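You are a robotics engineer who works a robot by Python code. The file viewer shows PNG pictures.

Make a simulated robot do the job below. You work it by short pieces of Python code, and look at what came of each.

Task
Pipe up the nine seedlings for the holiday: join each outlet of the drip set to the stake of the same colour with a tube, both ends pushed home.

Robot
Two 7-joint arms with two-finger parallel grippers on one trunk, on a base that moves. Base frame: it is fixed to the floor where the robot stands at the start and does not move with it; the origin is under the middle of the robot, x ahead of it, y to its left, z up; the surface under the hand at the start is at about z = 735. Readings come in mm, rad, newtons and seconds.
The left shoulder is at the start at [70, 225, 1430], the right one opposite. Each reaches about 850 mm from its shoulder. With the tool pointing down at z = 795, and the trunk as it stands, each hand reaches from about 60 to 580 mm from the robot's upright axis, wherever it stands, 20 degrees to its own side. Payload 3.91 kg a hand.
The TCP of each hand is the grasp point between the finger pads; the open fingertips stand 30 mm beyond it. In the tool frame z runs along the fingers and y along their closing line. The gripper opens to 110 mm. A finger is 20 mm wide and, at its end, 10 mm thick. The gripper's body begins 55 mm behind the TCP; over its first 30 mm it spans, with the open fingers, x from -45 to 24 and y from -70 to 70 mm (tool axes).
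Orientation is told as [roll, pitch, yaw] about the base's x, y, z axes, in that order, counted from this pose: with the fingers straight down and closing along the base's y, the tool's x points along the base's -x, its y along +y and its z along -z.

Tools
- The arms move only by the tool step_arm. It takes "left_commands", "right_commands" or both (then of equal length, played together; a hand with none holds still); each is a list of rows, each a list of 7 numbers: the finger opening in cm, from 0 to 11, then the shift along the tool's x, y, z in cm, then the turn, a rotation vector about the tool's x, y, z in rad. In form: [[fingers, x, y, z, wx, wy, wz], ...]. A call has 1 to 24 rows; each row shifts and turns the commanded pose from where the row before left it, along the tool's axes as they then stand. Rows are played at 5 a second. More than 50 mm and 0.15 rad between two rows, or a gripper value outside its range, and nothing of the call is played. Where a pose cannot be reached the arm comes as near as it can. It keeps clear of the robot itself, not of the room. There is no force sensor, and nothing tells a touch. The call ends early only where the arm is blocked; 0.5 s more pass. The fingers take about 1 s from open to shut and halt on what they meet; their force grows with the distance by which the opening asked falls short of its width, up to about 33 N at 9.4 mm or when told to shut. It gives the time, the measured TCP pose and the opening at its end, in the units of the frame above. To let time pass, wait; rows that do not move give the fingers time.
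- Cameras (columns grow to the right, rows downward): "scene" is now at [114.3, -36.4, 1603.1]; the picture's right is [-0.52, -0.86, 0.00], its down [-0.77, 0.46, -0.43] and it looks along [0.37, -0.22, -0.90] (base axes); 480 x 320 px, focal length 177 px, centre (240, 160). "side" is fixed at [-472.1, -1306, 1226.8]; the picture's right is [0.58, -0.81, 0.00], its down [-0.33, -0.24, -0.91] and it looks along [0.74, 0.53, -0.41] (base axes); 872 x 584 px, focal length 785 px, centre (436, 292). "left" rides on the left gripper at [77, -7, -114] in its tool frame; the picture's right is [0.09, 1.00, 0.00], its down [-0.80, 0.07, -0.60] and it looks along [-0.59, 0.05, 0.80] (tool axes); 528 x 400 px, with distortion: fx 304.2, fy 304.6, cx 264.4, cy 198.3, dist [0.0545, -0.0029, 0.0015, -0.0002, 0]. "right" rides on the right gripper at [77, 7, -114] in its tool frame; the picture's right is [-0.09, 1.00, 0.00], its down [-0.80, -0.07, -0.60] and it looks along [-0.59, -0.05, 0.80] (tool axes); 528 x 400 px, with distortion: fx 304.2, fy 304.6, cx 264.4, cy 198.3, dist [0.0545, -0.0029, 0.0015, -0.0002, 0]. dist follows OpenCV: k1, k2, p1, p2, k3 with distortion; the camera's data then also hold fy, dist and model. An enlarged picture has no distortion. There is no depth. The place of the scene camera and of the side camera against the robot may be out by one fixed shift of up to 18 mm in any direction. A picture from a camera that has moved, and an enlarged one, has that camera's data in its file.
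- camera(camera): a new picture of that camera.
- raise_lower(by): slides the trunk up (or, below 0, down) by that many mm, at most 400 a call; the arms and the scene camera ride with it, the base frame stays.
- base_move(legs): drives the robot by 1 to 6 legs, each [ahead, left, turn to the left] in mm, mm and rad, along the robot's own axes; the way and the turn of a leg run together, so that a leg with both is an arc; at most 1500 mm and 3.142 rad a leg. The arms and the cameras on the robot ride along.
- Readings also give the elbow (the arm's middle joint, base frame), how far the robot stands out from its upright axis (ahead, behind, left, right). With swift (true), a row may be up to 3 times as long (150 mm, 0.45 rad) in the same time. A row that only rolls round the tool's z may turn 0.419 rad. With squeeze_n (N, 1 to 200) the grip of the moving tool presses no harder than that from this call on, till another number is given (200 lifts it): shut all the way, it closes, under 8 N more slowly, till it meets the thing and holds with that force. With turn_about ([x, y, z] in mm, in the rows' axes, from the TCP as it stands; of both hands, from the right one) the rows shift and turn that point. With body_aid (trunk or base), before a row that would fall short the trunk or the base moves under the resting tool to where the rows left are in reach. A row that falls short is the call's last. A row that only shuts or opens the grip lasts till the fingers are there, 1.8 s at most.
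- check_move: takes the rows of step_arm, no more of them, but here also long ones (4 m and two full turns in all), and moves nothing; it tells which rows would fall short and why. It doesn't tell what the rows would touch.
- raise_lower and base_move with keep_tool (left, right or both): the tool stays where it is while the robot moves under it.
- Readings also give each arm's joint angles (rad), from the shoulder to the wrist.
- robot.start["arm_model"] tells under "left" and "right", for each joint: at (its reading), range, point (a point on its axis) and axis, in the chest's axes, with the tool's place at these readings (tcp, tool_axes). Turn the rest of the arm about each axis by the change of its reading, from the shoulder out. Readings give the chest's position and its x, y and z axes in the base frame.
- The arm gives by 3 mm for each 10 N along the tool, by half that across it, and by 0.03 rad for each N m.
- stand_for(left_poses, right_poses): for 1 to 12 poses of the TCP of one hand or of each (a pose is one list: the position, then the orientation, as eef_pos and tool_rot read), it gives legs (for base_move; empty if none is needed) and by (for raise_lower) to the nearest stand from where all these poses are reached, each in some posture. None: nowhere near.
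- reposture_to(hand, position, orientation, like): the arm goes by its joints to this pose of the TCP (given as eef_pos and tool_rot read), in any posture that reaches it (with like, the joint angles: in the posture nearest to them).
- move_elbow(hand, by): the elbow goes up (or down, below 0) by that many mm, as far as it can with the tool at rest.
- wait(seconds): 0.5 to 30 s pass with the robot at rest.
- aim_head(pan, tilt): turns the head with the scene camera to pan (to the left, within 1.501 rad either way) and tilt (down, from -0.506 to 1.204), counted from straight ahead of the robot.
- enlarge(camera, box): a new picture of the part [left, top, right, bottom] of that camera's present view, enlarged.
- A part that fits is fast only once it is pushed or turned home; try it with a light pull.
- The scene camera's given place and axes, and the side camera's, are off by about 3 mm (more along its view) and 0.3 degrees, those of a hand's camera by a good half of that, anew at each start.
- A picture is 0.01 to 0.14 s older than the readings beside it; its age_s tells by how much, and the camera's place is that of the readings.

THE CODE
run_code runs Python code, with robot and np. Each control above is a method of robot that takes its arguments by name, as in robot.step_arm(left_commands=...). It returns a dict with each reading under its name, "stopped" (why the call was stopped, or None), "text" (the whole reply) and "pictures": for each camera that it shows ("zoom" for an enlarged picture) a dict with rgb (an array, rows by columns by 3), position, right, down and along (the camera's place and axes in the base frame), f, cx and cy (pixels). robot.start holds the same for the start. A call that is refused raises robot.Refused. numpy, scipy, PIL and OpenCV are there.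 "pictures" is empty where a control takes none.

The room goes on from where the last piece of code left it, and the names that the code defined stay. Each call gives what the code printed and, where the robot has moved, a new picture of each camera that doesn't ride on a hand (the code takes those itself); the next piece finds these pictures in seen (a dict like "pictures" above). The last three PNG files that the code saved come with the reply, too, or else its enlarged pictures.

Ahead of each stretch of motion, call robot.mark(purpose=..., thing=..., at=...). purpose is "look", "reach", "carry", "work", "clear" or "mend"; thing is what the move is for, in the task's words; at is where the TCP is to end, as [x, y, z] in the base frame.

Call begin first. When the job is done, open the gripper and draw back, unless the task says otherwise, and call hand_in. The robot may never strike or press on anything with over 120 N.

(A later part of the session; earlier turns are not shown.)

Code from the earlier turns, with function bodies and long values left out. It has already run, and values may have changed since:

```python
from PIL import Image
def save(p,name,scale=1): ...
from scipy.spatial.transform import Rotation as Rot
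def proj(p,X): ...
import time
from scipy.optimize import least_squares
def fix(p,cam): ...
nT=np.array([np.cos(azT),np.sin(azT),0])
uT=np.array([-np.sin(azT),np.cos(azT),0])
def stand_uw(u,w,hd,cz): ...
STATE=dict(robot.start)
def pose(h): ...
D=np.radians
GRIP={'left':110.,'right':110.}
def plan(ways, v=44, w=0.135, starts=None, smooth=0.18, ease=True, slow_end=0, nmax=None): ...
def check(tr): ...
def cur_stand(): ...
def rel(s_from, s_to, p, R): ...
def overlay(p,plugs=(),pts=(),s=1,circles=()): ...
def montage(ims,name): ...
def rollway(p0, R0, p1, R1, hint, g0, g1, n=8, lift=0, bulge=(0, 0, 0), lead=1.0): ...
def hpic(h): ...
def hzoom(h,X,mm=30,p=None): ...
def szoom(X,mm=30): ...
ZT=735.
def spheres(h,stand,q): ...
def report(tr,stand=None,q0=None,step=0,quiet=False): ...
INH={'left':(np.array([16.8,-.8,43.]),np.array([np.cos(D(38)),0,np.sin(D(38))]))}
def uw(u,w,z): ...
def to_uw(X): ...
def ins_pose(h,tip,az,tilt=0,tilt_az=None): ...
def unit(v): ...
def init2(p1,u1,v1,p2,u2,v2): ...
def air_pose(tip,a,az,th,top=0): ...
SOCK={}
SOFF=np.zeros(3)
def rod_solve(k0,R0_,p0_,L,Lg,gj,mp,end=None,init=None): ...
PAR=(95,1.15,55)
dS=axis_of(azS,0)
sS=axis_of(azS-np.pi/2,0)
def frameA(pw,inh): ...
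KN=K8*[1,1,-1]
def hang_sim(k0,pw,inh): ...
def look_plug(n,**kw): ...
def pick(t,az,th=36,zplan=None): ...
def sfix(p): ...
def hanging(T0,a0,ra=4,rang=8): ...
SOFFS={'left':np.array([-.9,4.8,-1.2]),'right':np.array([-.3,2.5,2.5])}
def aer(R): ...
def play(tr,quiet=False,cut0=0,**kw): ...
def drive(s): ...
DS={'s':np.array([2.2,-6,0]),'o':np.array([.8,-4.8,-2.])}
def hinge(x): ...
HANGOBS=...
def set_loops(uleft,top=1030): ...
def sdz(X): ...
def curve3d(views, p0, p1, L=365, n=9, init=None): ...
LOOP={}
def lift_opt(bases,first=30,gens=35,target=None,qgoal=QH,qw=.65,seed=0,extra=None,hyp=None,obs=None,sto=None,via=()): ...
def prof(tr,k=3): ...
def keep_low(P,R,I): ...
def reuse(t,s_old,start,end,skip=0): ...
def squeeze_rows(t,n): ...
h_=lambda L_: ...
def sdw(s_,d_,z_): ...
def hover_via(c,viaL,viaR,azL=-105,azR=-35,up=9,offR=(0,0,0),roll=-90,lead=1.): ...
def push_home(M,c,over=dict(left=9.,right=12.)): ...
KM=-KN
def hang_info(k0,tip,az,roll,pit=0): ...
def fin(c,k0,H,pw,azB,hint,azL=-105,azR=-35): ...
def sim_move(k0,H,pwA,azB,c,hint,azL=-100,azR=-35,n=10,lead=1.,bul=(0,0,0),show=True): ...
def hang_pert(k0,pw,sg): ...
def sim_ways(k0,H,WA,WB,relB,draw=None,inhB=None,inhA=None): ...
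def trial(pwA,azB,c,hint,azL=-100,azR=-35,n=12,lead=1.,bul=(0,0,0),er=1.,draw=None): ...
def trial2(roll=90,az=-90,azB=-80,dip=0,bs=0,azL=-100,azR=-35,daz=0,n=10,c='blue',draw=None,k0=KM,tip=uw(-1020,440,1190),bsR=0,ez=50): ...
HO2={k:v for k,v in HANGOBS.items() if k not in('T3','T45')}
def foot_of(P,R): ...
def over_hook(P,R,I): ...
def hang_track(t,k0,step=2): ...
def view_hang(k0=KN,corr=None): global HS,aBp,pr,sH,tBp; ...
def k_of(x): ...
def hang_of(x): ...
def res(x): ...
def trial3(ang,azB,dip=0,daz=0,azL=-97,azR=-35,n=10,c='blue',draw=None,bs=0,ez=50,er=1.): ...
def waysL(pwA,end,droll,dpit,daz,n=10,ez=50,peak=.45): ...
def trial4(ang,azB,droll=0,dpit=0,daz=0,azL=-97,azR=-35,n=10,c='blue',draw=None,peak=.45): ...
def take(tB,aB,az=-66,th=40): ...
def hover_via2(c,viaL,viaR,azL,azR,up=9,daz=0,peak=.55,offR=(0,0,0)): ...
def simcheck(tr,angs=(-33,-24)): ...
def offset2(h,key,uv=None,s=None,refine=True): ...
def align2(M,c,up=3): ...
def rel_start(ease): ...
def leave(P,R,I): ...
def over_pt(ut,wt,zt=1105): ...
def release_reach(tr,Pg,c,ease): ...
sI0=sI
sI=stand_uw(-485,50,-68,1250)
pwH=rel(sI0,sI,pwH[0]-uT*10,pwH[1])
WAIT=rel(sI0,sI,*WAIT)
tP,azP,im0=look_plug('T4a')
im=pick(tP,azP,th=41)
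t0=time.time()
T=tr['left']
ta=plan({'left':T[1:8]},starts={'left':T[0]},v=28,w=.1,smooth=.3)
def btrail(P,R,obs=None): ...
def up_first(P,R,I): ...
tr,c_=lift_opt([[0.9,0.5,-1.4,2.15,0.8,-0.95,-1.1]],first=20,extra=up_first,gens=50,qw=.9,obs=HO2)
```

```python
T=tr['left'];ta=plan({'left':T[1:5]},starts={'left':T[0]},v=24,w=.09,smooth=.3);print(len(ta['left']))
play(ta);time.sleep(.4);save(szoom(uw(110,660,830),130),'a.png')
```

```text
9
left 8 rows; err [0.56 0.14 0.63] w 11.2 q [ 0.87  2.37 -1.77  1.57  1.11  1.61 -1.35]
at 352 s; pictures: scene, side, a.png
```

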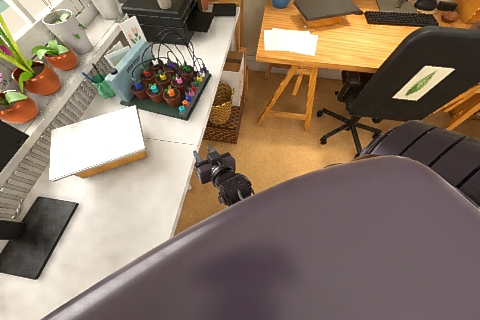

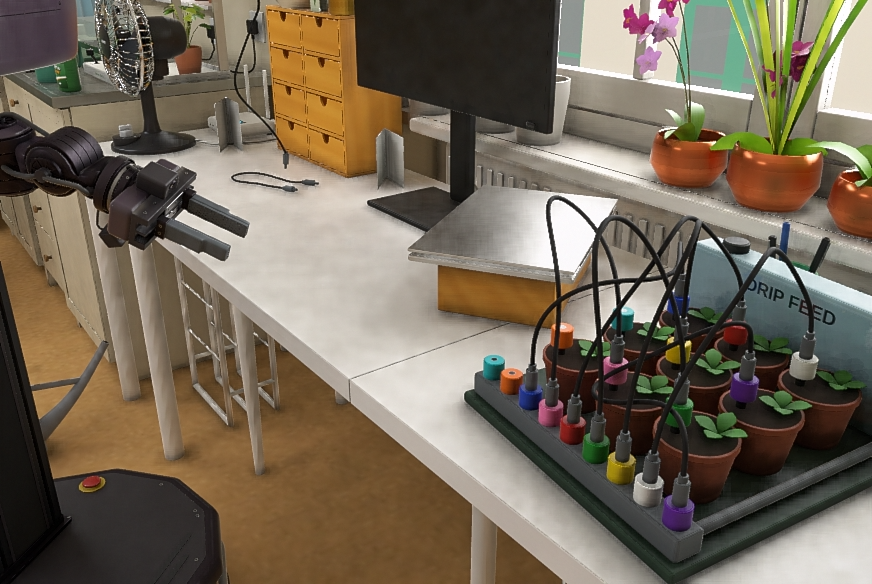

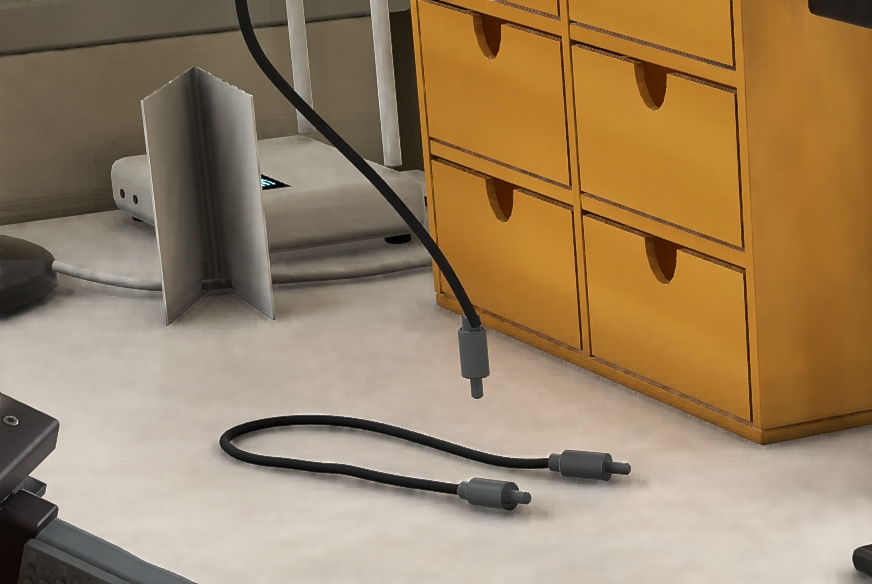

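```python
import inspect
tc=plan({'left':T[5:]},starts={'left':T[4]},v=46,w=.143,smooth=.3,slow_end=1.5)
print(check(tc));q=report(tc)
print(pose('left')[0],T[4][0],GRIP)
for t in tc['left']: print(to_uw(t[0]),t[2])
print(to_uw(pose('right')[0]), cur_stand())
```

```text
every row is in reach
left 18 rows; end q [ 1.12  0.55 -1.55  2.15  0.82 -1.02 -0.93] err 0.0 margin 0.20@11 cam 128@18 env 51 pot@1
  arm gap 120@18 end 120
[ 593.2 -154.1 1152.5] [ 592.64 -154.24 1151.87] {'left': 0.0, 'right': 40.0}
[  39.65  611.09 1151.87] 0.0
[  17.19  609.58 1155.94] 0.0
[ -28.13  605.85 1160.45] 0.0
[ -73.59  600.89 1159.68] 0.0
[-118.84  594.82 1156.69] 0.0
[-163.88  587.65 1153.37] 0.0
[-208.41  579.37 1150.94] 0.0
[-252.43  569.95 1150.13] 0.0
[-296.09  559.25 1151.45] 0.0
[-339.58  547.12 1155.2 ] 0.0
[-382.74  533.4  1161.48] 0.0
[-424.99  518.08 1170.02] 0.0
[-466.13  500.92 1180.3 ] 0.0
[-506.02  481.42 1191.3 ] 0.0
[-544.37  458.53 1201.11] 0.0
[-579.87  430.26 1205.92] 0.0
[-600.43  405.21 1202.32] 0.0
[-609.03  386.24 1194.91] 0.0
[-611.77  376.29 1190.  ] 0.0
[-541.96  269.92  910.6 ] (6.9, -200.3, -1.183, 1251.6)
at 355 s; pictures: scene, side
```

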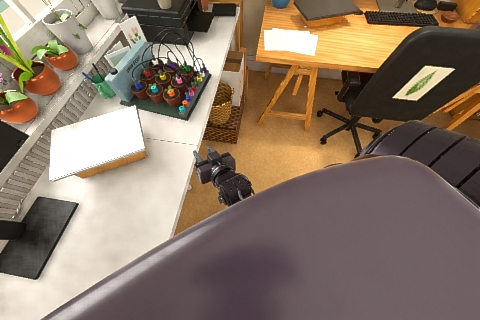

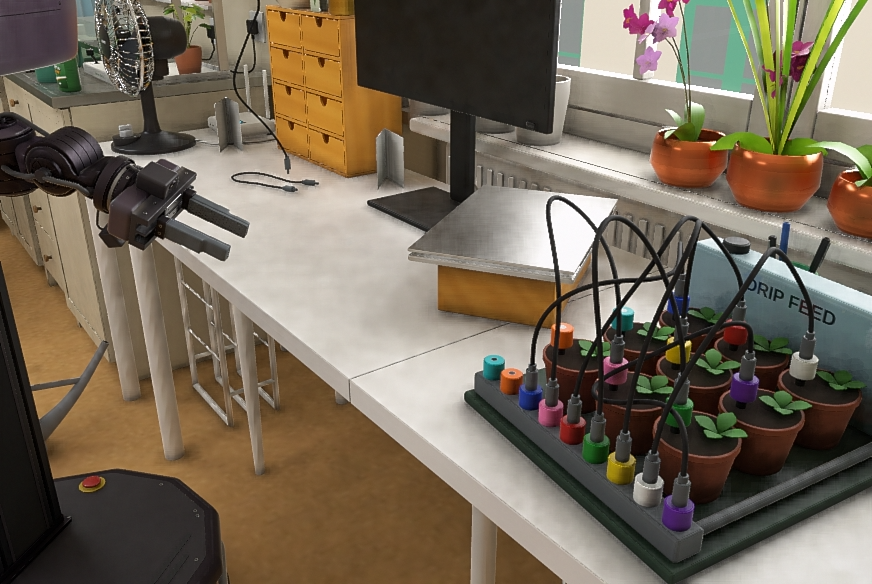

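```python
for r in hang_track(tc['left'],KN,1): print(r)
print(to_uw(np.array([sI[0],sI[1],0])))
```

```text
([40.0, 611.0, 1152.0], [47.0, 693.0, 784.0], 49, 'table')
([17.0, 610.0, 1156.0], [22.0, 690.0, 787.0], 52, 'table')
([-28.0, 606.0, 1160.0], [-29.0, 681.0, 790.0], 55, 'table')
([-74.0, 601.0, 1160.0], [-79.0, 671.0, 789.0], 54, 'table')
([-119.0, 595.0, 1157.0], [-129.0, 658.0, 786.0], 51, 'table')
([-164.0, 588.0, 1153.0], [-178.0, 644.0, 784.0], 49, 'table')
([-208.0, 579.0, 1151.0], [-226.0, 628.0, 783.0], 48, 'table')
([-252.0, 570.0, 1150.0], [-273.0, 612.0, 785.0], 50, 'table')
([-296.0, 559.0, 1151.0], [-320.0, 594.0, 789.0], 54, 'table')
([-340.0, 547.0, 1155.0], [-365.0, 575.0, 796.0], 61, 'table')
([-383.0, 533.0, 1161.0], [-411.0, 555.0, 807.0], 72, 'table')
([-425.0, 518.0, 1170.0], [-455.0, 534.0, 820.0], 85, 'table')
([-466.0, 501.0, 1180.0], [-497.0, 511.0, 835.0], 67, 'laptop')
([-506.0, 481.0, 1191.0], [-537.0, 486.0, 850.0], 52, 'laptop')
([-544.0, 459.0, 1201.0], [-575.0, 459.0, 865.0], 76, 'laptop')
([-580.0, 430.0, 1206.0], [-608.0, 426.0, 874.0], 118, 'laptop')
([-600.0, 405.0, 1202.0], [-626.0, 398.0, 874.0], 139, 'table')
([-609.0, 386.0, 1195.0], [-632.0, 378.0, 868.0], 133, 'table')
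([-612.0, 376.0, 1190.0], [-634.0, 368.0, 864.0], 129, 'table')
[-485.   50.    0.]
at 355 s; pictures: none, as the robot has not moved
```

```python
robot.mark(purpose='carry',thing='tube for the orange outlet and stake',at=[float(v) for v in pwH[0]])
play(tc);drive(sI);view_hang()
```

```text
left 18 rows; err [-0.37 -0.01 -0.2 ] w 11.2 q [ 1.13  0.56 -1.55  2.16  0.83 -1.02 -0.94]
base None [-485.4    49.52 1251.4 ] -68.0 t 362.1
[-924.93  316.91  869.67]
at 363 s; pictures: scene, side, a.png
```

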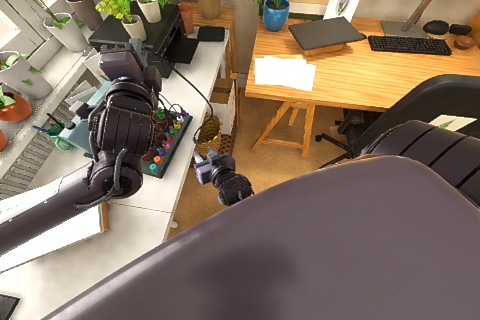

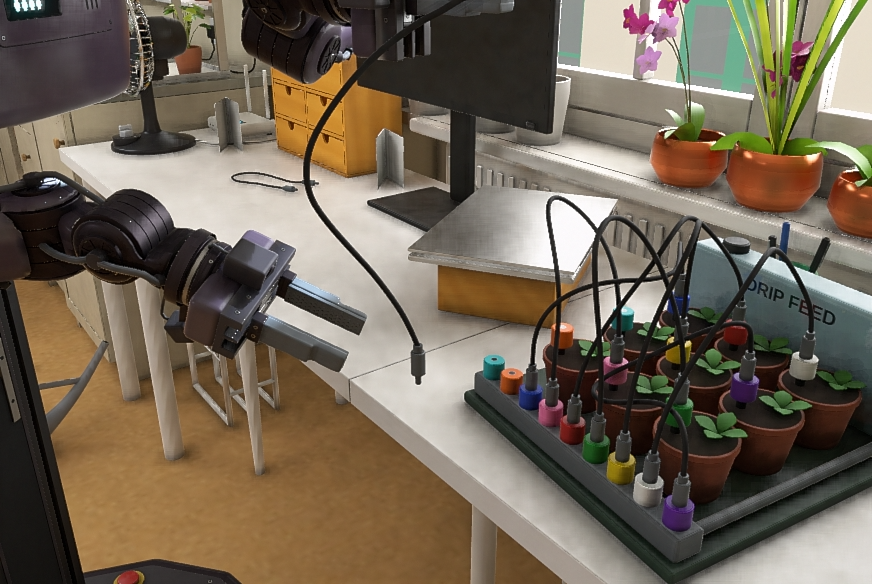

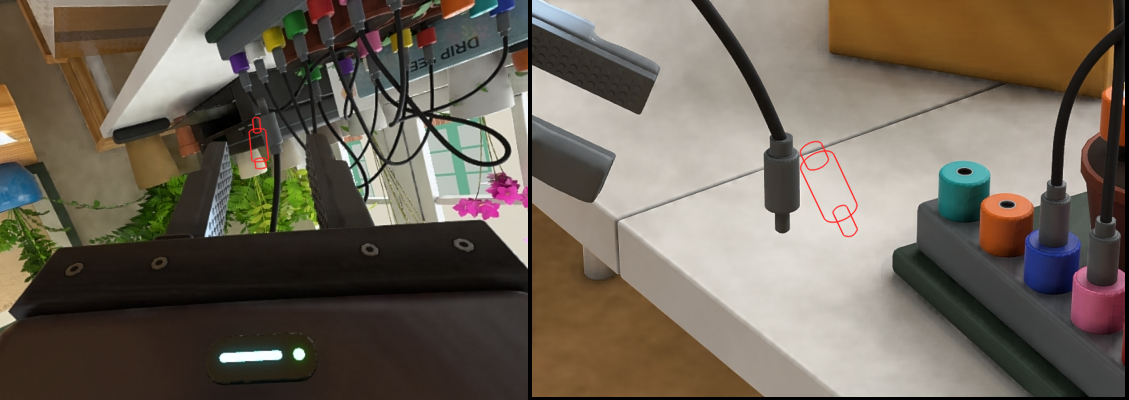

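```python
z=hzoom('right',tBp-aBp*18,55);montage([overlay(z,[(tBp,aBp)]),overlay(sH,[(tBp,aBp)],s=1)],'a.png');print(z['rgb'].shape,sH['rgb'].shape)
```

```text
(399, 528, 3) (584, 872, 3)
at 363 s; pictures: a.png
```

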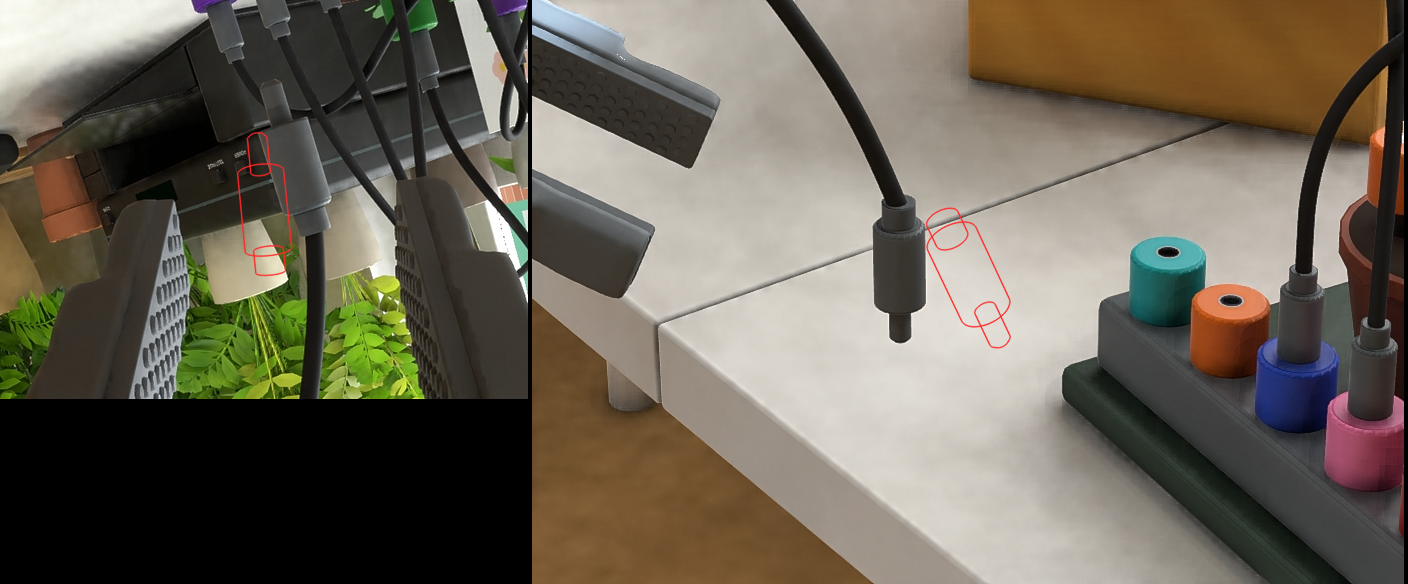

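```python
T0,a0,q=init2(z,(271,84),(314,231),sH,(900-532,337),(898-532,203));print(q,to_uw(T0),to_uw(a0))
t1,a1,ims=hanging(T0,a0,3,4)
time.sleep(.4);tB,aB,ims=hanging(t1,a1,3,4);print(np.linalg.norm(tB-t1));montage(ims,'a.png')
print(np.degrees(aer(pose('right')[1])))
for az in (-60,-70,-80,-90):
    P,R,d=air_pose(tB,aB,D(az),40);P0,R0_=pose('right');print(az,R0_.T@(P-P0),np.degrees(aer(R)),np.degrees(Rot.from_matrix(R0_.T@R).magnitude()))
```

```text
(0.5, 1.1, 37.3) [-897.4   306.1   861.35] [ 0.01  0.01 -1.  ]
B [-897.83  305.72  860.24] [-0.  0. -1.] miss [0.59 0.1  0.9 ] (((0.89, 0.04, 0.98), (1.0, 0.06, 1.0)), (None, 0.04, 0.98), (None, 0.06, 1.0), 72)
B [-897.83  305.73  860.24] [-0.  0. -1.] miss [0.6  0.1  0.91] (((0.96, 0.04, 0.99), (1.0, 0.07, 1.0)), (None, 0.04, 0.99), (None, 0.07, 1.0), 72)
0.01342714475179111
[-63.96 -23.63  14.52]
-60 [-19.63   2.65  57.51] [-59.91 -39.83   0.14] 23.358801915300983
-70 [-18.85   5.79  57.56] [-69.89 -39.85   0.17] 20.31082566540788
-80 [-18.3    8.93  58.12] [-79.87 -39.87   0.2 ] 21.848135303864215
-90 [-18.    11.97  59.18] [-89.85 -39.9    0.23] 27.204087648185464
at 363 s; pictures: a.png
```

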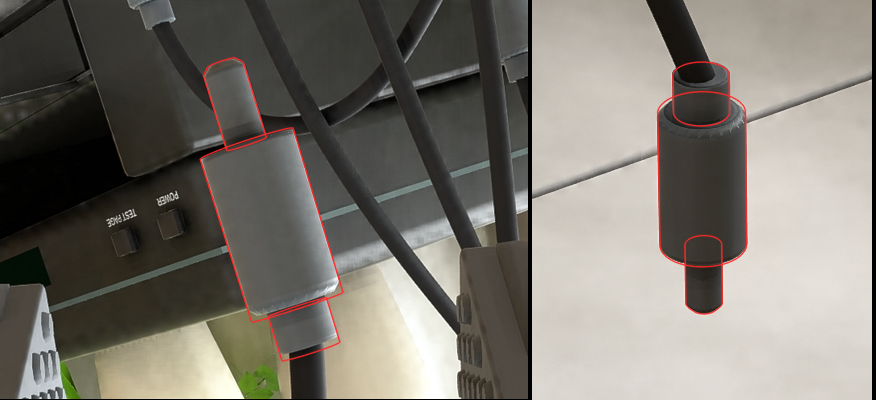

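```python
print(np.degrees(np.arctan2(dS[1],dS[0])),np.degrees(np.arctan2(sS[1],sS[0])),np.degrees(np.arctan2(uT[1],uT[0])),np.degrees(np.arctan2(nT[1],nT[0])))
for k,v in SOCK.items(): print(k,sdz(v).round(1))
print({k:(v.shape if hasattr(v,'shape') else type(v)) for k,v in LOOP.items()})
```

```text
-25.4 -115.39999999999999 71.7 -18.3
('s', 'blue') [-164.  227.  841.]
('s', 'red') [-79. 227. 841.]
('s', 'white') [  7. 227. 841.]
('s', 'teal') [-164.  142.  841.]
('s', 'yellow') [-79. 142. 841.]
('s', 'purple') [  7. 142. 841.]
('s', 'orange') [-164.   57.  841.]
('s', 'pink') [-79.  56. 841.]
('s', 'green') [  6.  56. 841.]
('o', 'teal') [-209.    0.  795.]
('o', 'orange') [-174.    0.  795.]
('o', 'blue') [-140.    0.  795.]
('o', 'pink') [-105.    0.  795.]
('o', 'red') [-70.   0. 795.]
('o', 'green') [-35.   0. 795.]
('o', 'yellow') [  0.   0. 795.]
('o', 'white') [ 35.  -0. 795.]
('o', 'purple') [ 70.  -0. 795.]
{'green': (160, 3), 'purple': (160, 3), 'pink': (160, 3), 'yellow': (160, 3)}
at 363 s; pictures: none, as the robot has not moved
```

```python
C=sdw(-130,60,900)
v1=sfix(szoom(C,150));v2=hzoom('right',C,170)
def sczoom(X,r):
    p=robot.camera(camera='scene')['pictures']['scene'];u=proj(p,X)[0];h=p['f']*r/((X-p['position'])@p['along'])
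    return robot.enlarge(camera='scene',box=[int(u[0]-h*1.5),int(u[1]-h),int(u[0]+h*1.5),int(u[1]+h)])['pictures']['zoom']
Image.fromarray(v1['rgb']).save('a.png');Image.fromarray(v2['rgb']).resize((v2['rgb'].shape[1]*2,v2['rgb'].shape[0]*2),Image.BICUBIC).save('b.png');print(v1['rgb'].shape,v2['rgb'].shape)
```

```text
(584, 872, 3) (399, 528, 3)
at 363 s; pictures: a.png, b.png
```

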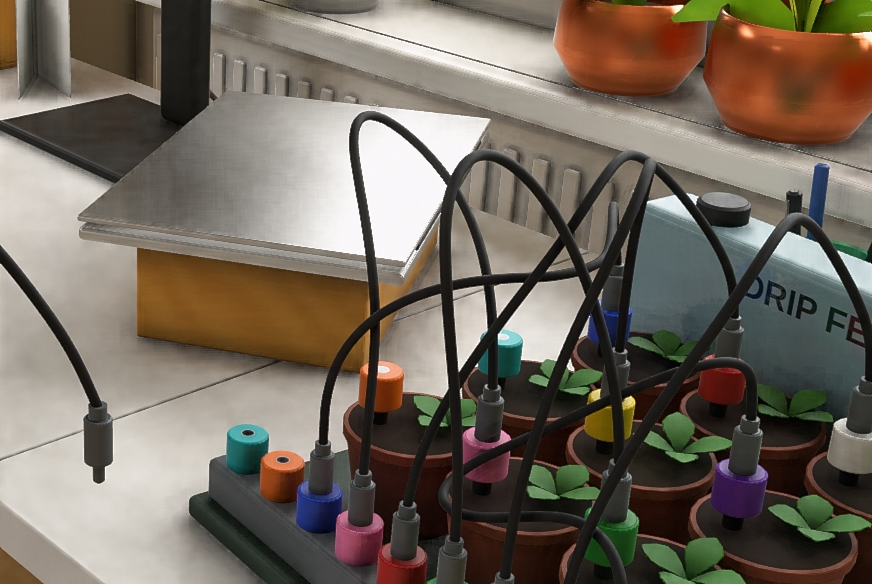

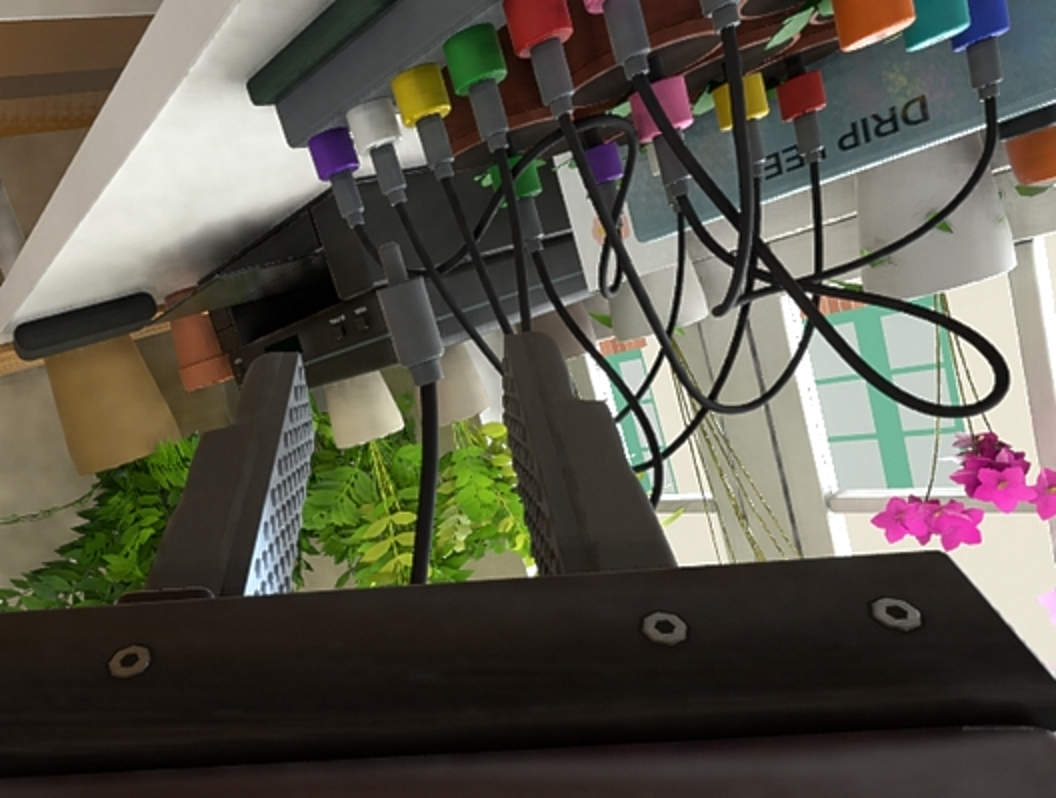

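```python
def ends(c): return SOCK['o',c]+DS['o']+[0,0,28],SOCK['s',c]+DS['s']+[0,0,28]
pk1=[(366,450),(371,390),(374,330),(372,270),(363,210),(356,165),(356,130),(370,116),(395,124),(425,152),(455,192),(478,238),(489,285),(492,340)]
pk2=np.array([(655,105),(700,170),(745,225),(790,280),(840,345),(890,392),(950,411),(990,400),(1001,372),(975,340),(920,314),(860,297),(800,287),(750,272),(705,238)])/2
bl1=[(325,415),(333,370),(355,335),(395,305),(450,283),(520,277),(570,273),(600,260),(612,230),(613,208)]
bl2=np.array([(732,70),(738,130),(745,200),(746,250),(735,295),(720,312),(760,293),(820,278),(880,258),(935,224),(975,180),(990,130)])/2
rd1=[(413,470),(430,425),(460,375),(500,325),(545,262),(590,200),(615,168),(638,157),(665,175),(700,222),(725,265),(733,300)]
rd2=np.array([(580,145),(610,225),(650,310),(690,385),(735,407),(780,385),(808,330),(818,270),(815,210)])/2
LOOP['pink']=curve3d([(v1,pk1),(v2,pk2)],*ends('pink'),n=10,init=[sdw(-115,0,870),sdw(-140,-5,930),sdw(-175,0,990),sdw(-175,40,990),sdw(-130,55,940),sdw(-90,56,905)])
LOOP['blue']=curve3d([(v1,bl1),(v2,bl2)],*ends('blue'),n=10,init=[sdw(-135,5,870),sdw(-110,30,905),sdw(-100,70,915),sdw(-110,130,915),sdw(-140,190,925),sdw(-160,222,910)])
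LOOP['red']=curve3d([(v1,rd1),(v2,rd2)],*ends('red'),n=9)
for c in('pink','blue','red'): print(c,[tuple(sdz(x).round().astype(int).tolist()) for x in LOOP[c][::12]])
import cv2
def drawloops(p,cs=('pink','blue','red'),k=1):
    im=cv2.resize(p['rgb'],None,fx=k,fy=k).copy()
    for c in cs:
        U=proj(p,LOOP[c])*k;cv2.polylines(im,[U.astype(np.int32)],False,(255,0,0),1)
    return im
montage([drawloops(v1),drawloops(v2,k=1.46)],'a.png')
```

```text
fit 6.9 L 418
fit 5.2 L 377
fit 8.3 L 383
pink [(-101, 4, 821), (-116, 11, 869), (-139, 21, 915), (-146, 21, 938), (-149, 27, 954), (-160, 46, 972), (-175, 54, 980), (-186, 44, 972), (-187, 40, 959), (-180, 51, 952), (-180, 71, 954), (-173, 85, 953), (-126, 78, 925), (-76, 62, 879)]
blue [(-136, 4, 821), (-135, 0, 858), (-127, 2, 889), (-108, 22, 911), (-94, 43, 922), (-95, 57, 922), (-97, 76, 916), (-92, 103, 913), (-90, 127, 915), (-98, 144, 922), (-117, 164, 923), (-141, 190, 916), (-155, 216, 902), (-158, 231, 877)]
red [(-66, 4, 821), (-69, 1, 840), (-73, 3, 851), (-68, 20, 882), (-60, 48, 925), (-59, 75, 958), (-63, 96, 973), (-68, 112, 976), (-70, 125, 974), (-73, 132, 973), (-80, 136, 973), (-84, 154, 960), (-79, 197, 922), (-73, 230, 877)]
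at 363 s; pictures: a.png
```

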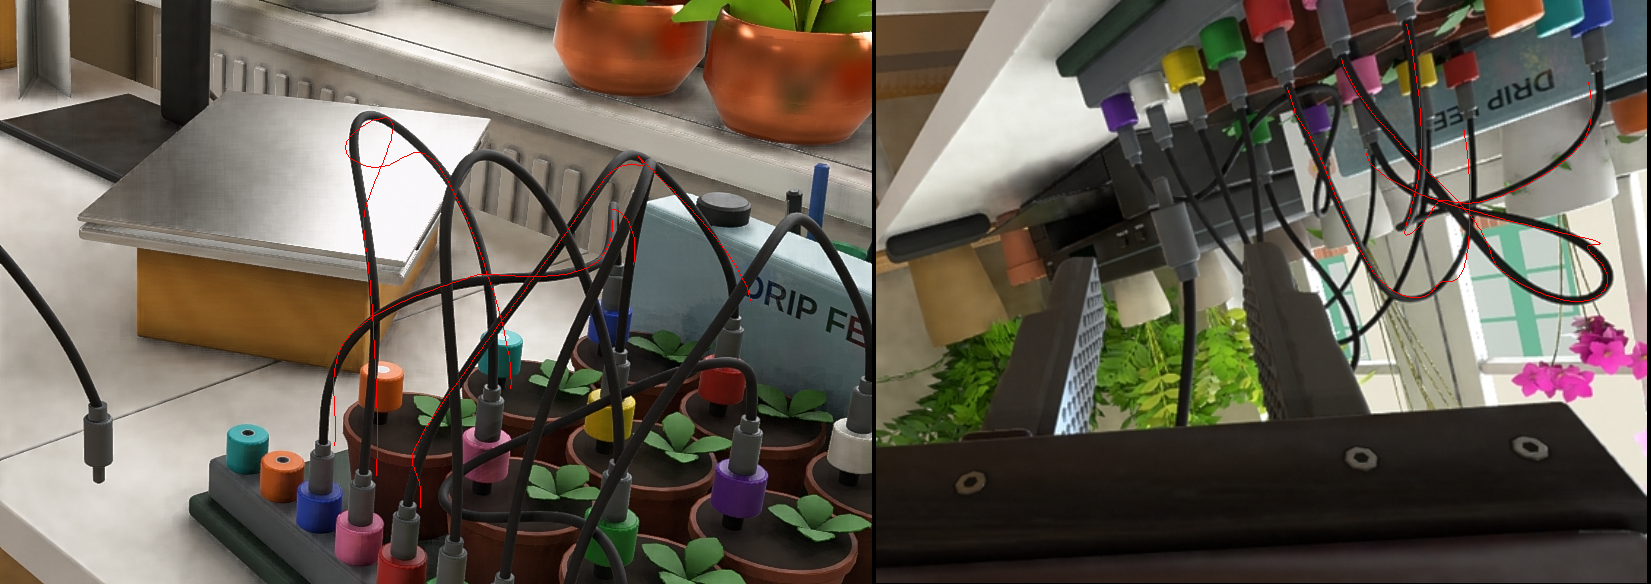

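```python
print(DS,SOFF,SOFFS)
def ends(c): return SOCK['o',c]+[0,0,28],SOCK['s',c]+[0,0,28]
print(proj(v1,np.array(ends('pink'))),proj(v2,np.array(ends('pink')))*2)
LOOP['pink']=curve3d([(v1,pk1),(v2,pk2)],*ends('pink'),n=9,init=[sdw(-125,5,890),sdw(-160,15,965),sdw(-200,45,990),sdw(-160,70,950),sdw(-95,60,910)])
LOOP['blue']=curve3d([(v1,bl1),(v2,bl2)],*ends('blue'),n=10,init=[sdw(-135,5,870),sdw(-110,30,905),sdw(-100,70,915),sdw(-110,130,915),sdw(-140,190,925),sdw(-160,222,910)])
LOOP['red']=curve3d([(v1,rd1),(v2,rd2)],*ends('red'),n=9)
for c in('pink','blue','red'): print(c,[tuple(sdz(x).round().astype(int).tolist()) for x in LOOP[c][::12]])
montage([drawloops(v1),drawloops(v2,k=1.46)],'a.png')
```

```text
{'s': array([ 1.8, -7.5, -1. ]), 'o': array([ 1.6, -5. , -2.3])} [ 1.01 -0.91  1.5 ] {'left': array([ 1.37,  5.63, -2.9 ]), 'right': array([ 0.28, -0.15,  1.38])}
[[366.16 469.85]
 [495.15 383.98]] [[643.57  82.26]
 [678.81 209.63]]
fit 2.5 L 373
fit 3.9 L 376
fit 2.5 L 372
pink [(-105, 0, 823), (-113, 6, 859), (-128, 17, 894), (-139, 21, 921), (-146, 21, 942), (-157, 24, 959), (-171, 32, 973), (-181, 47, 978), (-184, 64, 973), (-177, 79, 962), (-161, 86, 947), (-135, 82, 929), (-102, 69, 906), (-80, 57, 877)]
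blue [(-140, 0, 823), (-136, -2, 850), (-132, -5, 862), (-132, -2, 874), (-126, 8, 890), (-110, 22, 910), (-92, 42, 923), (-80, 66, 924), (-76, 93, 921), (-83, 122, 921), (-101, 148, 923), (-127, 174, 922), (-150, 204, 908), (-164, 226, 879)]
red [(-70, 0, 823), (-70, 5, 853), (-69, 18, 879), (-64, 36, 907), (-58, 55, 936), (-58, 75, 958), (-63, 93, 972), (-67, 110, 978), (-68, 124, 979), (-71, 137, 975), (-77, 150, 965), (-82, 171, 946), (-81, 203, 914), (-79, 226, 878)]
at 363 s; pictures: a.png
```

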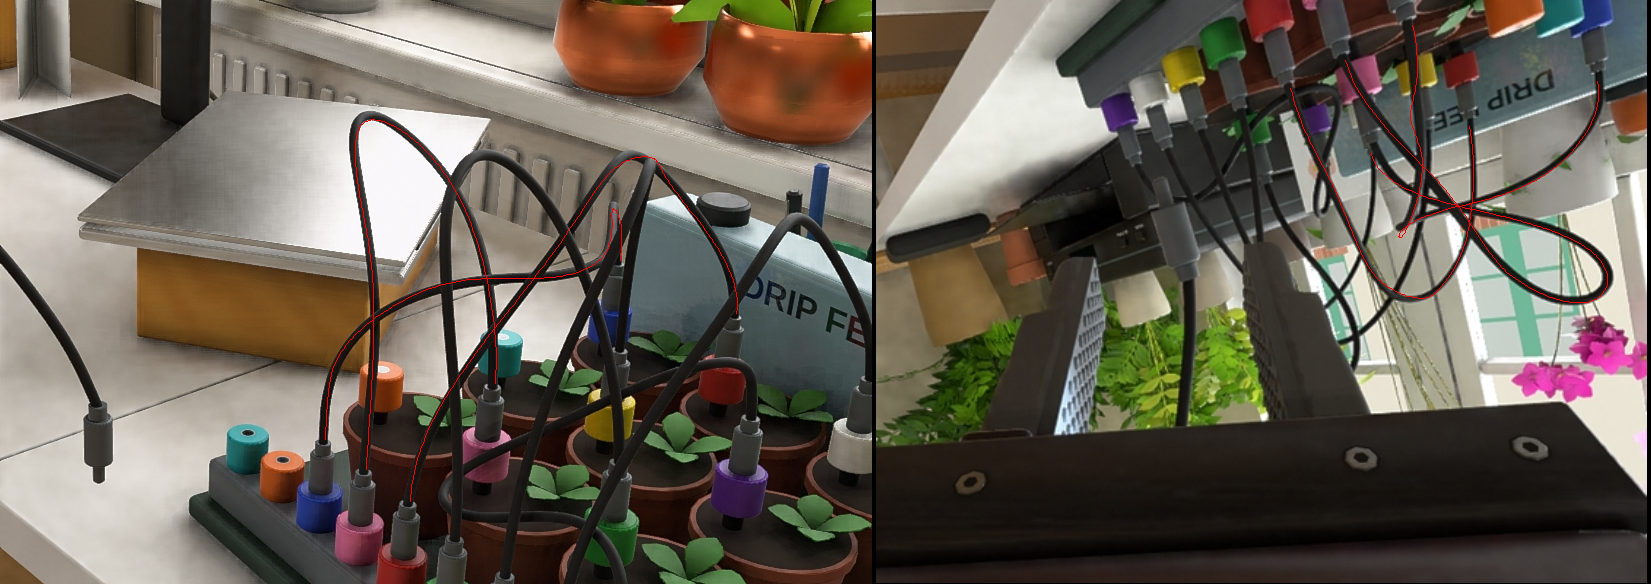

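```python
P,R=pose('left');print(sdz(P+R@INH['left'][0]),sdz(tB),np.degrees(aer(R)),INH['left'])
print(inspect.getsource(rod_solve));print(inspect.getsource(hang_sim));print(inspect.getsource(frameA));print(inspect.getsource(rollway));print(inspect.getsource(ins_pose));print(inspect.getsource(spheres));print(PAR,KN.shape)
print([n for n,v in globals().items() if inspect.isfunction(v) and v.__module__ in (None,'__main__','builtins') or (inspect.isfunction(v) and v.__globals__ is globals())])
```

```text
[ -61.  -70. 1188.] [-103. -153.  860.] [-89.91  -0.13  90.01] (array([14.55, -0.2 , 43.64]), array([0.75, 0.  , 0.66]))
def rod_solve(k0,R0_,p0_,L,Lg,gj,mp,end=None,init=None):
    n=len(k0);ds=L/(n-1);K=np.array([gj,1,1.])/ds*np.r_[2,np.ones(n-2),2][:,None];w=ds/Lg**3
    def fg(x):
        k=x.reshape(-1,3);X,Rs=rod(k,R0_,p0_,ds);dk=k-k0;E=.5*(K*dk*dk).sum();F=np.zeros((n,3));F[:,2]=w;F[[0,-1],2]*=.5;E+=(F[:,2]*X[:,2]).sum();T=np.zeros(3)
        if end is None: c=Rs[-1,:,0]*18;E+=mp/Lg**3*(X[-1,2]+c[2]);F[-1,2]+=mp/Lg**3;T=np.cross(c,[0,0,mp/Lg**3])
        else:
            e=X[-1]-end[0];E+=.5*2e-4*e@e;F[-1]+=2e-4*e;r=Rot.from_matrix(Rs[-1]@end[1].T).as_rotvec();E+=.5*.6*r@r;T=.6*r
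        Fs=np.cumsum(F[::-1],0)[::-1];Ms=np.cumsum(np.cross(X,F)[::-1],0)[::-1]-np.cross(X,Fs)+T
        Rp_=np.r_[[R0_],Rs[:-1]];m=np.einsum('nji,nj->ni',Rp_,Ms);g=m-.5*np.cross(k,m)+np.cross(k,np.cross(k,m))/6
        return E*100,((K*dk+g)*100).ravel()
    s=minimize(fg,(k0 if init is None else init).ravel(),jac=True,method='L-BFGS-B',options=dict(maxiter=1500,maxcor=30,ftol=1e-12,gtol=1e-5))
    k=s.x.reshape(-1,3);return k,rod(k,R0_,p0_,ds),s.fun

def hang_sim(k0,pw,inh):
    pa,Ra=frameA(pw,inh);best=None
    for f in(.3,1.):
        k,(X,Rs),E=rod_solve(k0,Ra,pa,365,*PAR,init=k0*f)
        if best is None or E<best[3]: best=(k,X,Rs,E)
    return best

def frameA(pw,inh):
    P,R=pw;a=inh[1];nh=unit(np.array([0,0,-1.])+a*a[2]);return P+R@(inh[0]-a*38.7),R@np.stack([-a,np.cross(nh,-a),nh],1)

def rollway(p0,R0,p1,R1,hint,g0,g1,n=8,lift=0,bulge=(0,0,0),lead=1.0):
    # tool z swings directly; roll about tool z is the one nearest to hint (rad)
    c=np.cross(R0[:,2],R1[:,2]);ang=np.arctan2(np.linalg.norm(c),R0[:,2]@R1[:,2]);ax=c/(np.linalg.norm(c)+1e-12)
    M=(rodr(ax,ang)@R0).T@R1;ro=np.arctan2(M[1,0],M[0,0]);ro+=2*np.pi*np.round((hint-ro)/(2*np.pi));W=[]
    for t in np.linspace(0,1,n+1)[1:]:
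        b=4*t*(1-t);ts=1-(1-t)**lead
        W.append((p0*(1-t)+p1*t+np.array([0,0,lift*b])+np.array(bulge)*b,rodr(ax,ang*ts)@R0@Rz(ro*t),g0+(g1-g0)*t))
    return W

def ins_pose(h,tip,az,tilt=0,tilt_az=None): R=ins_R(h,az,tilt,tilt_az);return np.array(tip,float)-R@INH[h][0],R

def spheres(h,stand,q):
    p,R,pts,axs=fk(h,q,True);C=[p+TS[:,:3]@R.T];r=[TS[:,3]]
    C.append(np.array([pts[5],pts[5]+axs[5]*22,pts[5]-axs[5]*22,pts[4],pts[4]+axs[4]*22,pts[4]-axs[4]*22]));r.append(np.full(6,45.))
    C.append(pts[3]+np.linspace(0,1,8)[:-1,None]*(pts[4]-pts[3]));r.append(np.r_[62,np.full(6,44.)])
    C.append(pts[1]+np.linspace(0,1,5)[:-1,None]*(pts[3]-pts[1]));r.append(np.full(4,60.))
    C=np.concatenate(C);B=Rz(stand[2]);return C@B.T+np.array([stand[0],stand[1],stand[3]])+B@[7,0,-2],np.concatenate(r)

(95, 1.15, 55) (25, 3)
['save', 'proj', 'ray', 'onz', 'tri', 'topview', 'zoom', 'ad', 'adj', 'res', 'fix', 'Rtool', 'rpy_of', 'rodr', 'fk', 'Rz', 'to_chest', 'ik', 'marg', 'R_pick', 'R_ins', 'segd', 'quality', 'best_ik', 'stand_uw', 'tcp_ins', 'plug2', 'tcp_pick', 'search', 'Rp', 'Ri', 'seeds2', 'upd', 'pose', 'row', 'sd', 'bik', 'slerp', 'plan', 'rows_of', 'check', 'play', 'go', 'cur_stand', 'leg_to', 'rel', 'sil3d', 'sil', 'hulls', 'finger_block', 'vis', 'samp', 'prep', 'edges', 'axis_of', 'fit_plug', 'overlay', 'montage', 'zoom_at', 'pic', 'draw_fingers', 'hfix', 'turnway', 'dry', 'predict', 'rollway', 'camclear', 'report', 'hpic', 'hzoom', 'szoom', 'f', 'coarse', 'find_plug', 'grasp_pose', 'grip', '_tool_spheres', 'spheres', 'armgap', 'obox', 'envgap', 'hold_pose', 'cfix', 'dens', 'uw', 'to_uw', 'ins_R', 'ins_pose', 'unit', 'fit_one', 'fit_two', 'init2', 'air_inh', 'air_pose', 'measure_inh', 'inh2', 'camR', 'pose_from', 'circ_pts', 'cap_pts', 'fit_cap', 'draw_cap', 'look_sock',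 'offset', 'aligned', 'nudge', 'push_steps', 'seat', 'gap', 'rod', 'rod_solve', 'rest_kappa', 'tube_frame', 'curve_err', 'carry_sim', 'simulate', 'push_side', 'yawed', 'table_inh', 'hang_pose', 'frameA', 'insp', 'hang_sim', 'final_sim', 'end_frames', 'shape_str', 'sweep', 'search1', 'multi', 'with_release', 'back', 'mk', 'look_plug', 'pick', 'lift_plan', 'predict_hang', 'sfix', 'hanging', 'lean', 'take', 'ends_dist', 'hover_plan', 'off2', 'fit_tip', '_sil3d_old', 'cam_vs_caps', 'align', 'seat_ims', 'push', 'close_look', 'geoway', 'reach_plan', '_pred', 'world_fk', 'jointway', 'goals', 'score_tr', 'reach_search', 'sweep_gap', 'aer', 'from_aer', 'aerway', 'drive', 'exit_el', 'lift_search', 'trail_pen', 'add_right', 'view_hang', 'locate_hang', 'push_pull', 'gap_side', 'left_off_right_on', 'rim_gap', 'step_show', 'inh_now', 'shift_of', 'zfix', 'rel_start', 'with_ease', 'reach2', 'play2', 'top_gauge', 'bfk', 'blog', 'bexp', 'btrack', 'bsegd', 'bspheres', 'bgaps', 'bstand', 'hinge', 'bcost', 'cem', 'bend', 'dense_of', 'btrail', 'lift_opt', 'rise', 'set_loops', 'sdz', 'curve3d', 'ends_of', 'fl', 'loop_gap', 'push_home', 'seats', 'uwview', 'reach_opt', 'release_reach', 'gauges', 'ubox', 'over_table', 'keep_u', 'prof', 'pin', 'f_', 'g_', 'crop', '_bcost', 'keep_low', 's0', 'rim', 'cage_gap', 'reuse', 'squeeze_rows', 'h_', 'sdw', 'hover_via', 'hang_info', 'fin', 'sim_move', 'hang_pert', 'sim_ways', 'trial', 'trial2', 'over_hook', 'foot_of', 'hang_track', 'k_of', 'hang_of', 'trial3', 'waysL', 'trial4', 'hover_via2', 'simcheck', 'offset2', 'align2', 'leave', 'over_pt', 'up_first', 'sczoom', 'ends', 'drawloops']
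at 363 s; pictures: none, as the robot has not moved
```

```python
for ang in(-40,-33,-24,-15,-5):
  for sc in (.9,1.,1.15):
    k0=k_of([D(ang),sc]);H=hang_sim(k0,pose('left'),INH['left']);a=H[2][-1,:,0];print(ang,sc,sdz(H[1][-1]+a*38.7),to_uw(a).round(2))
print(sdz(tB))
```

```text
-40 0.9 [ -49. -228.  839.] [-0.19 -0.3  -0.93]
-40 1.0 [ -40. -230.  847.] [-0.23 -0.32 -0.92]
-40 1.15 [ -19. -222.  863.] [-0.36 -0.28 -0.89]
-33 0.9 [ -57. -233.  838.] [-0.14 -0.33 -0.93]
-33 1.0 [ -50. -237.  846.] [-0.18 -0.36 -0.92]
-33 1.15 [ -29. -234.  861.] [-0.3  -0.35 -0.89]
-24 0.9 [ -70. -239.  837.] [-0.07 -0.35 -0.93]
-24 1.0 [ -64. -244.  845.] [-0.09 -0.39 -0.92]
-24 1.15 [ -46. -248.  859.] [-0.2  -0.42 -0.88]
-15 0.9 [ -84. -241.  837.] [ 0.01 -0.36 -0.93]
-15 1.0 [ -81. -248.  844.] [-0.   -0.4  -0.92]
-15 1.15 [ -69. -257.  858.] [-0.07 -0.46 -0.88]
-5 0.9 [-100. -241.  836.] [ 0.1  -0.35 -0.93]
-5 1.0 [-100. -248.  844.] [ 0.1  -0.39 -0.91]
-5 1.15 [ -98. -259.  857.] [ 0.1  -0.46 -0.88]
[-103. -153.  860.]
at 363 s; pictures: none, as the robot has not moved
```

```python
print(KN[::3].round(3));print(KM[::3].round(3))
H=hang_sim(KN,pose('left'),INH['left']);a=H[2][-1,:,0];print('KN',sdz(H[1][-1]+a*38.7),to_uw(a).round(2))
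sv=robot.camera(camera='side')['pictures']['side'];sv=sfix(fix(sv,'side'))
im=sv['rgb'].copy();cv2.polylines(im,[proj(sv,H[1]).astype(np.int32)],False,(255,0,0),1)
k0=k_of([D(-24),1.]);H2=hang_sim(k0,pose('left'),INH['left']);cv2.polylines(im,[proj(sv,H2[1]).astype(np.int32)],False,(0,0,255),1)
Image.fromarray(im).save('a.png')
```

```text
[[ 0.    0.    0.02]
 [ 0.    0.   -0.01]
 [ 0.    0.   -0.05]
 [ 0.    0.   -0.27]
 [ 0.    0.   -0.56]
 [ 0.    0.   -0.24]
 [ 0.    0.   -0.06]
 [ 0.    0.    0.02]
 [ 0.    0.    0.02]]
[[-0.   -0.   -0.02]
 [-0.   -0.    0.01]
 [-0.   -0.    0.05]
 [-0.   -0.    0.27]
 [-0.   -0.    0.56]
 [-0.   -0.    0.24]
 [-0.   -0.    0.06]
 [-0.   -0.   -0.02]
 [-0.   -0.   -0.02]]
KN [ -72. -108.  862.] [-0.14  0.35 -0.93]
at 363 s; pictures: a.png
```

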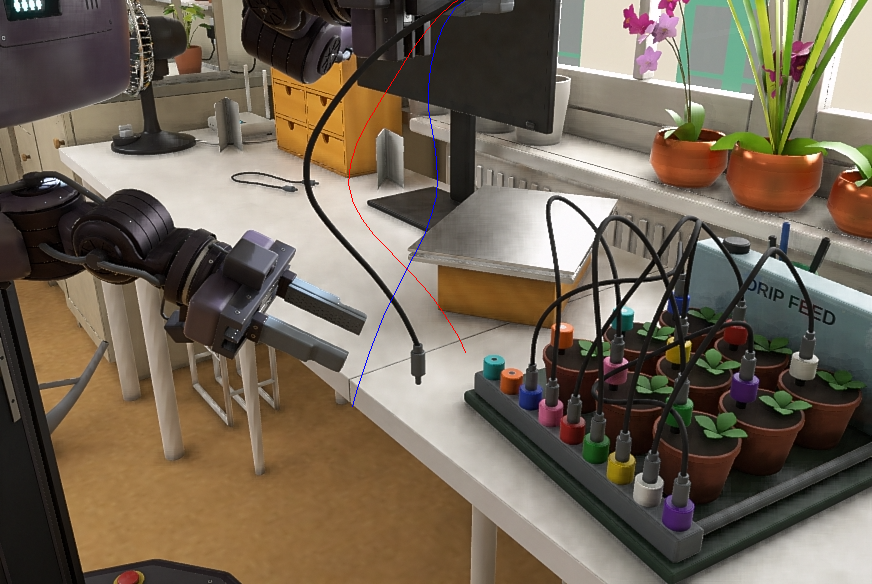

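```python
obs=np.array([(452,5),(420,24),(385,50),(352,83),(325,120),(310,155),(307,180),(316,208),(338,238),(368,272),(395,305),(412,332)],float)
def k_par(x):
    k=k_of([x[0],x[1]]).copy();k[0,1:]+=x[2:4];k[-1,1:]+=x[4:6];return k
def hs(k0,init=None):
    pa,Ra=frameA(pose('left'),INH['left']);k,(X,Rs),E=rod_solve(k0,Ra,pa,365,*PAR,init=k0*.4 if init is None else init);return k,X,Rs,E
PL_=pose('left')
def r_(x):
    k,X,Rs,E=hs(k_par(x));U=proj(sv,X);a,b=U[:-1],U[1:];d=b-a;r=[]
    for w in obs:
        t=np.clip(((w-a)*d).sum(1)/((d*d).sum(1)+1e-9),0,1);j=np.linalg.norm(w-a-t[:,None]*d,axis=1).argmin();r.append(np.cross(np.r_[unit(d[j]),0],np.r_[w-a[j],0])[2])
    aa=Rs[-1,:,0];return np.r_[r,(X[-1]+aa*38.7-tB),(aa-aB)*60,x[2:6]*4,(x[1]-1)*10,(x[0]-np.pi)*4]
s=least_squares(r_,[np.pi,1,0,0,0,0],diff_step=None,x_scale=1,jac=lambda x:np.stack([(r_(x+np.eye(6)[i]*.02)-r_(x-np.eye(6)[i]*.02))/.04 for i in range(6)],1),max_nfev=15)
print(s.x,s.fun.round(1));K4=k_par(s.x);H4=hs(K4)
im=sv['rgb'].copy();cv2.polylines(im,[proj(sv,H4[1]).astype(np.int32)],False,(255,0,0),1);Image.fromarray(im).save('a.png')
```

```text
[ 2.95  0.73 -0.05  0.65 -0.02  0.22] [-23.7 -19.5  -6.7   5.4  17.3  27.2  34.   35.1  29.8  22.1  13.8   8.5  -0.4 -10.4   7.7   5.1   0.6   0.2  -0.2   2.6  -0.1   0.9  -2.7  -0.8]
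at 363 s; pictures: a.png
```

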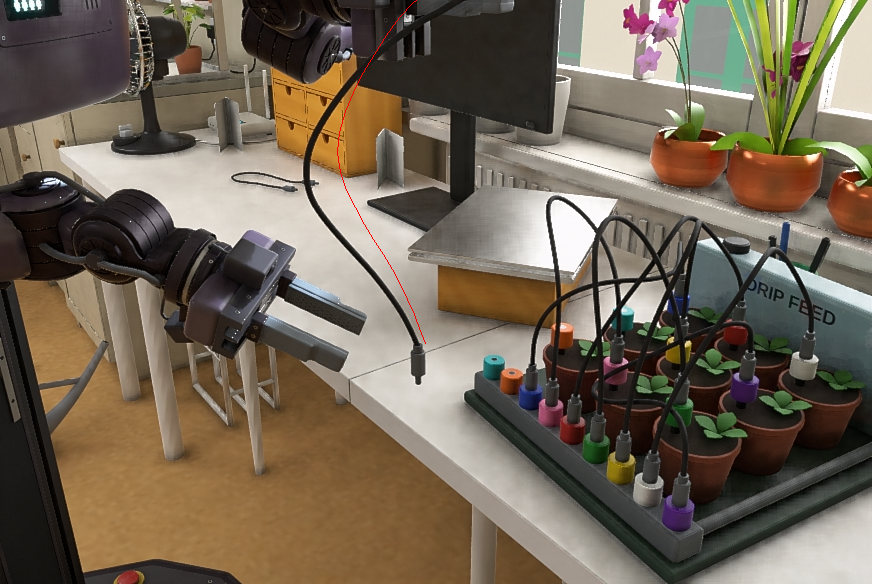

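```python
sc_=robot.camera(camera='scene')['pictures']['scene'];zc=robot.enlarge(camera='scene',box=[110,20,260,170])['pictures']['zoom'];zc=fix(zc,'scene')
im=zc['rgb'].copy();cv2.polylines(im,[proj(zc,H4[1]).astype(np.int32)],False,(255,0,0),1)
for X in (tB,PL_[0]+PL_[1]@INH['left'][0],PL_[0]+PL_[1]@(INH['left'][0]-38.7*INH['left'][1])): cv2.circle(im,tuple(proj(zc,X)[0].astype(int).tolist()),3,(0,255,0),1)
Image.fromarray(im).resize((im.shape[1]*2,im.shape[0]*2),Image.BICUBIC).save('a.png');print(im.shape,proj(sv,PL_[0]+PL_[1]@(INH['left'][0]-38.7*INH['left'][1])))
zl=hpic('left');Image.fromarray(zl['rgb']).save('b.png')
```

```text
(320, 480, 3) [[493.02 -13.17]]
at 363 s; pictures: a.png, b.png
```

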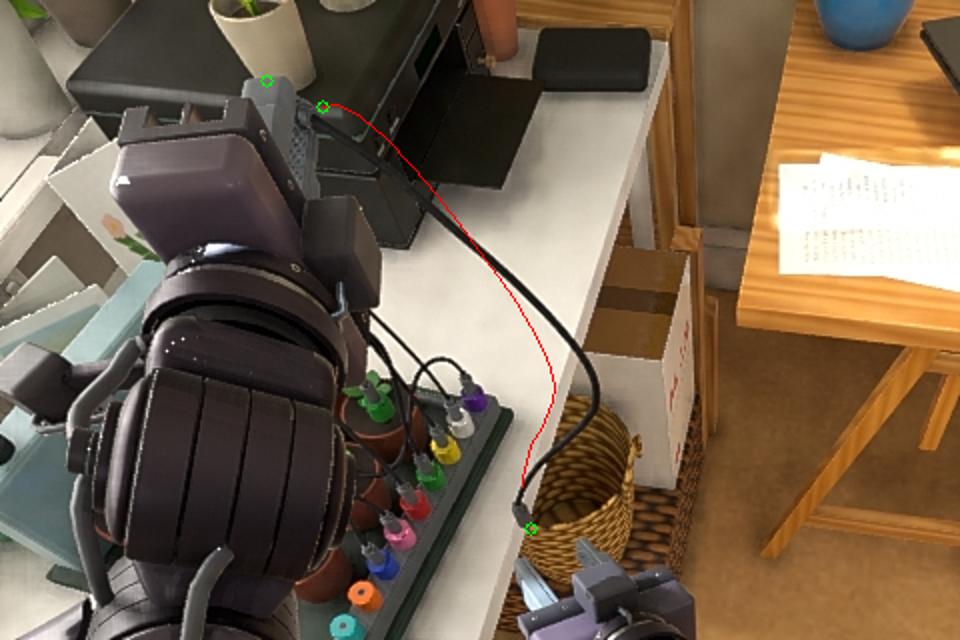

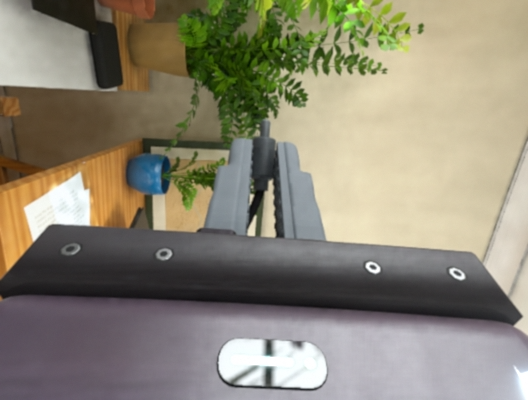

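```python
obs2=np.array([(318,122),(370,160),(420,198),(470,243),(520,288),(560,328),(588,370),(595,400),(580,428),(550,455),(528,478)],float)/2
obs2=obs2+(proj(zc,tB)[0]-np.array([523,524])/2)
def hs2(x):
    pa,Ra=frameA(PL_,INH['left']);k0=k_par(x);k,(X,Rs),E=rod_solve(k0,Ra,pa,365*x[8],95*x[6],1.15,55*x[7],init=k0*.5);return k,X,Rs,E
def sdist(p,X,ob):
    U=proj(p,X);mm=p['f']/((X.mean(0)-p['position'])@p['along']);a,b=U[:-1],U[1:];d=b-a;r=[]
    for w in ob:
        t=np.clip(((w-a)*d).sum(1)/((d*d).sum(1)+1e-9),0,1);j=np.linalg.norm(w-a-t[:,None]*d,axis=1).argmin();e=unit(d[j]);v=w-a[j];r.append((e[0]*v[1]-e[1]*v[0])/mm)
    return r
def r_(x):
    k,X,Rs,E=hs2(x);aa=Rs[-1,:,0];return np.r_[sdist(sv,X,obs),np.array(sdist(zc,X,obs2))*.7,(X[-1]+aa*38.7-tB),(aa-aB)*40,x[2:6]*3,(x[1]-1)*6,(x[0]-np.pi)*3,(x[6]-1)*6,(x[7]-1)*4,(x[8]-1)*60]
best=None
for x0 in([np.pi,1,0,-.3,0,.3,1.2,1,1],[np.pi,1,0,.3,0,.3,1.2,1,1]):
    n=9;s=least_squares(r_,x0,jac=lambda x:np.stack([(r_(x+np.eye(n)[i]*.02)-r_(x-np.eye(n)[i]*.02))/.04 for i in range(n)],1),max_nfev=14);print(s.x,s.cost)
    if best is None or s.cost<best.cost: best=s
X4=best.x;K4=k_par(X4);H4=hs2(X4);print(best.fun.round(1))
a_=sv['rgb'].copy();cv2.polylines(a_,[proj(sv,H4[1]).astype(np.int32)],False,(255,0,0),1);b_=zc['rgb'].copy();cv2.polylines(b_,[proj(zc,H4[1]).astype(np.int32)],False,(255,0,0),1);montage([a_,b_],'a.png')
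```

```text
[ 2.86  0.6   0.01 -0.2   0.2   0.51  1.67  1.72  1.05] 93.15489015090276
[ 2.86  0.6   0.01 -0.21  0.2   0.51  1.67  1.7   1.05] 93.1544326432259
[-1.4 -0.5  1.1  0.9 -0.2  0.   0.9 -0.5 -2.5 -2.7 -1.8  0.5  6.   5.4  3.5  2.5  0.5 -1.6 -3.2 -3.5 -0.8  0.5 -0.9  1.5 -0.9  2.5 -1.   0.7  0.   0.  -0.6
  0.6  1.5 -2.4 -0.8  4.   2.8  3. ]
at 363 s; pictures: a.png
```

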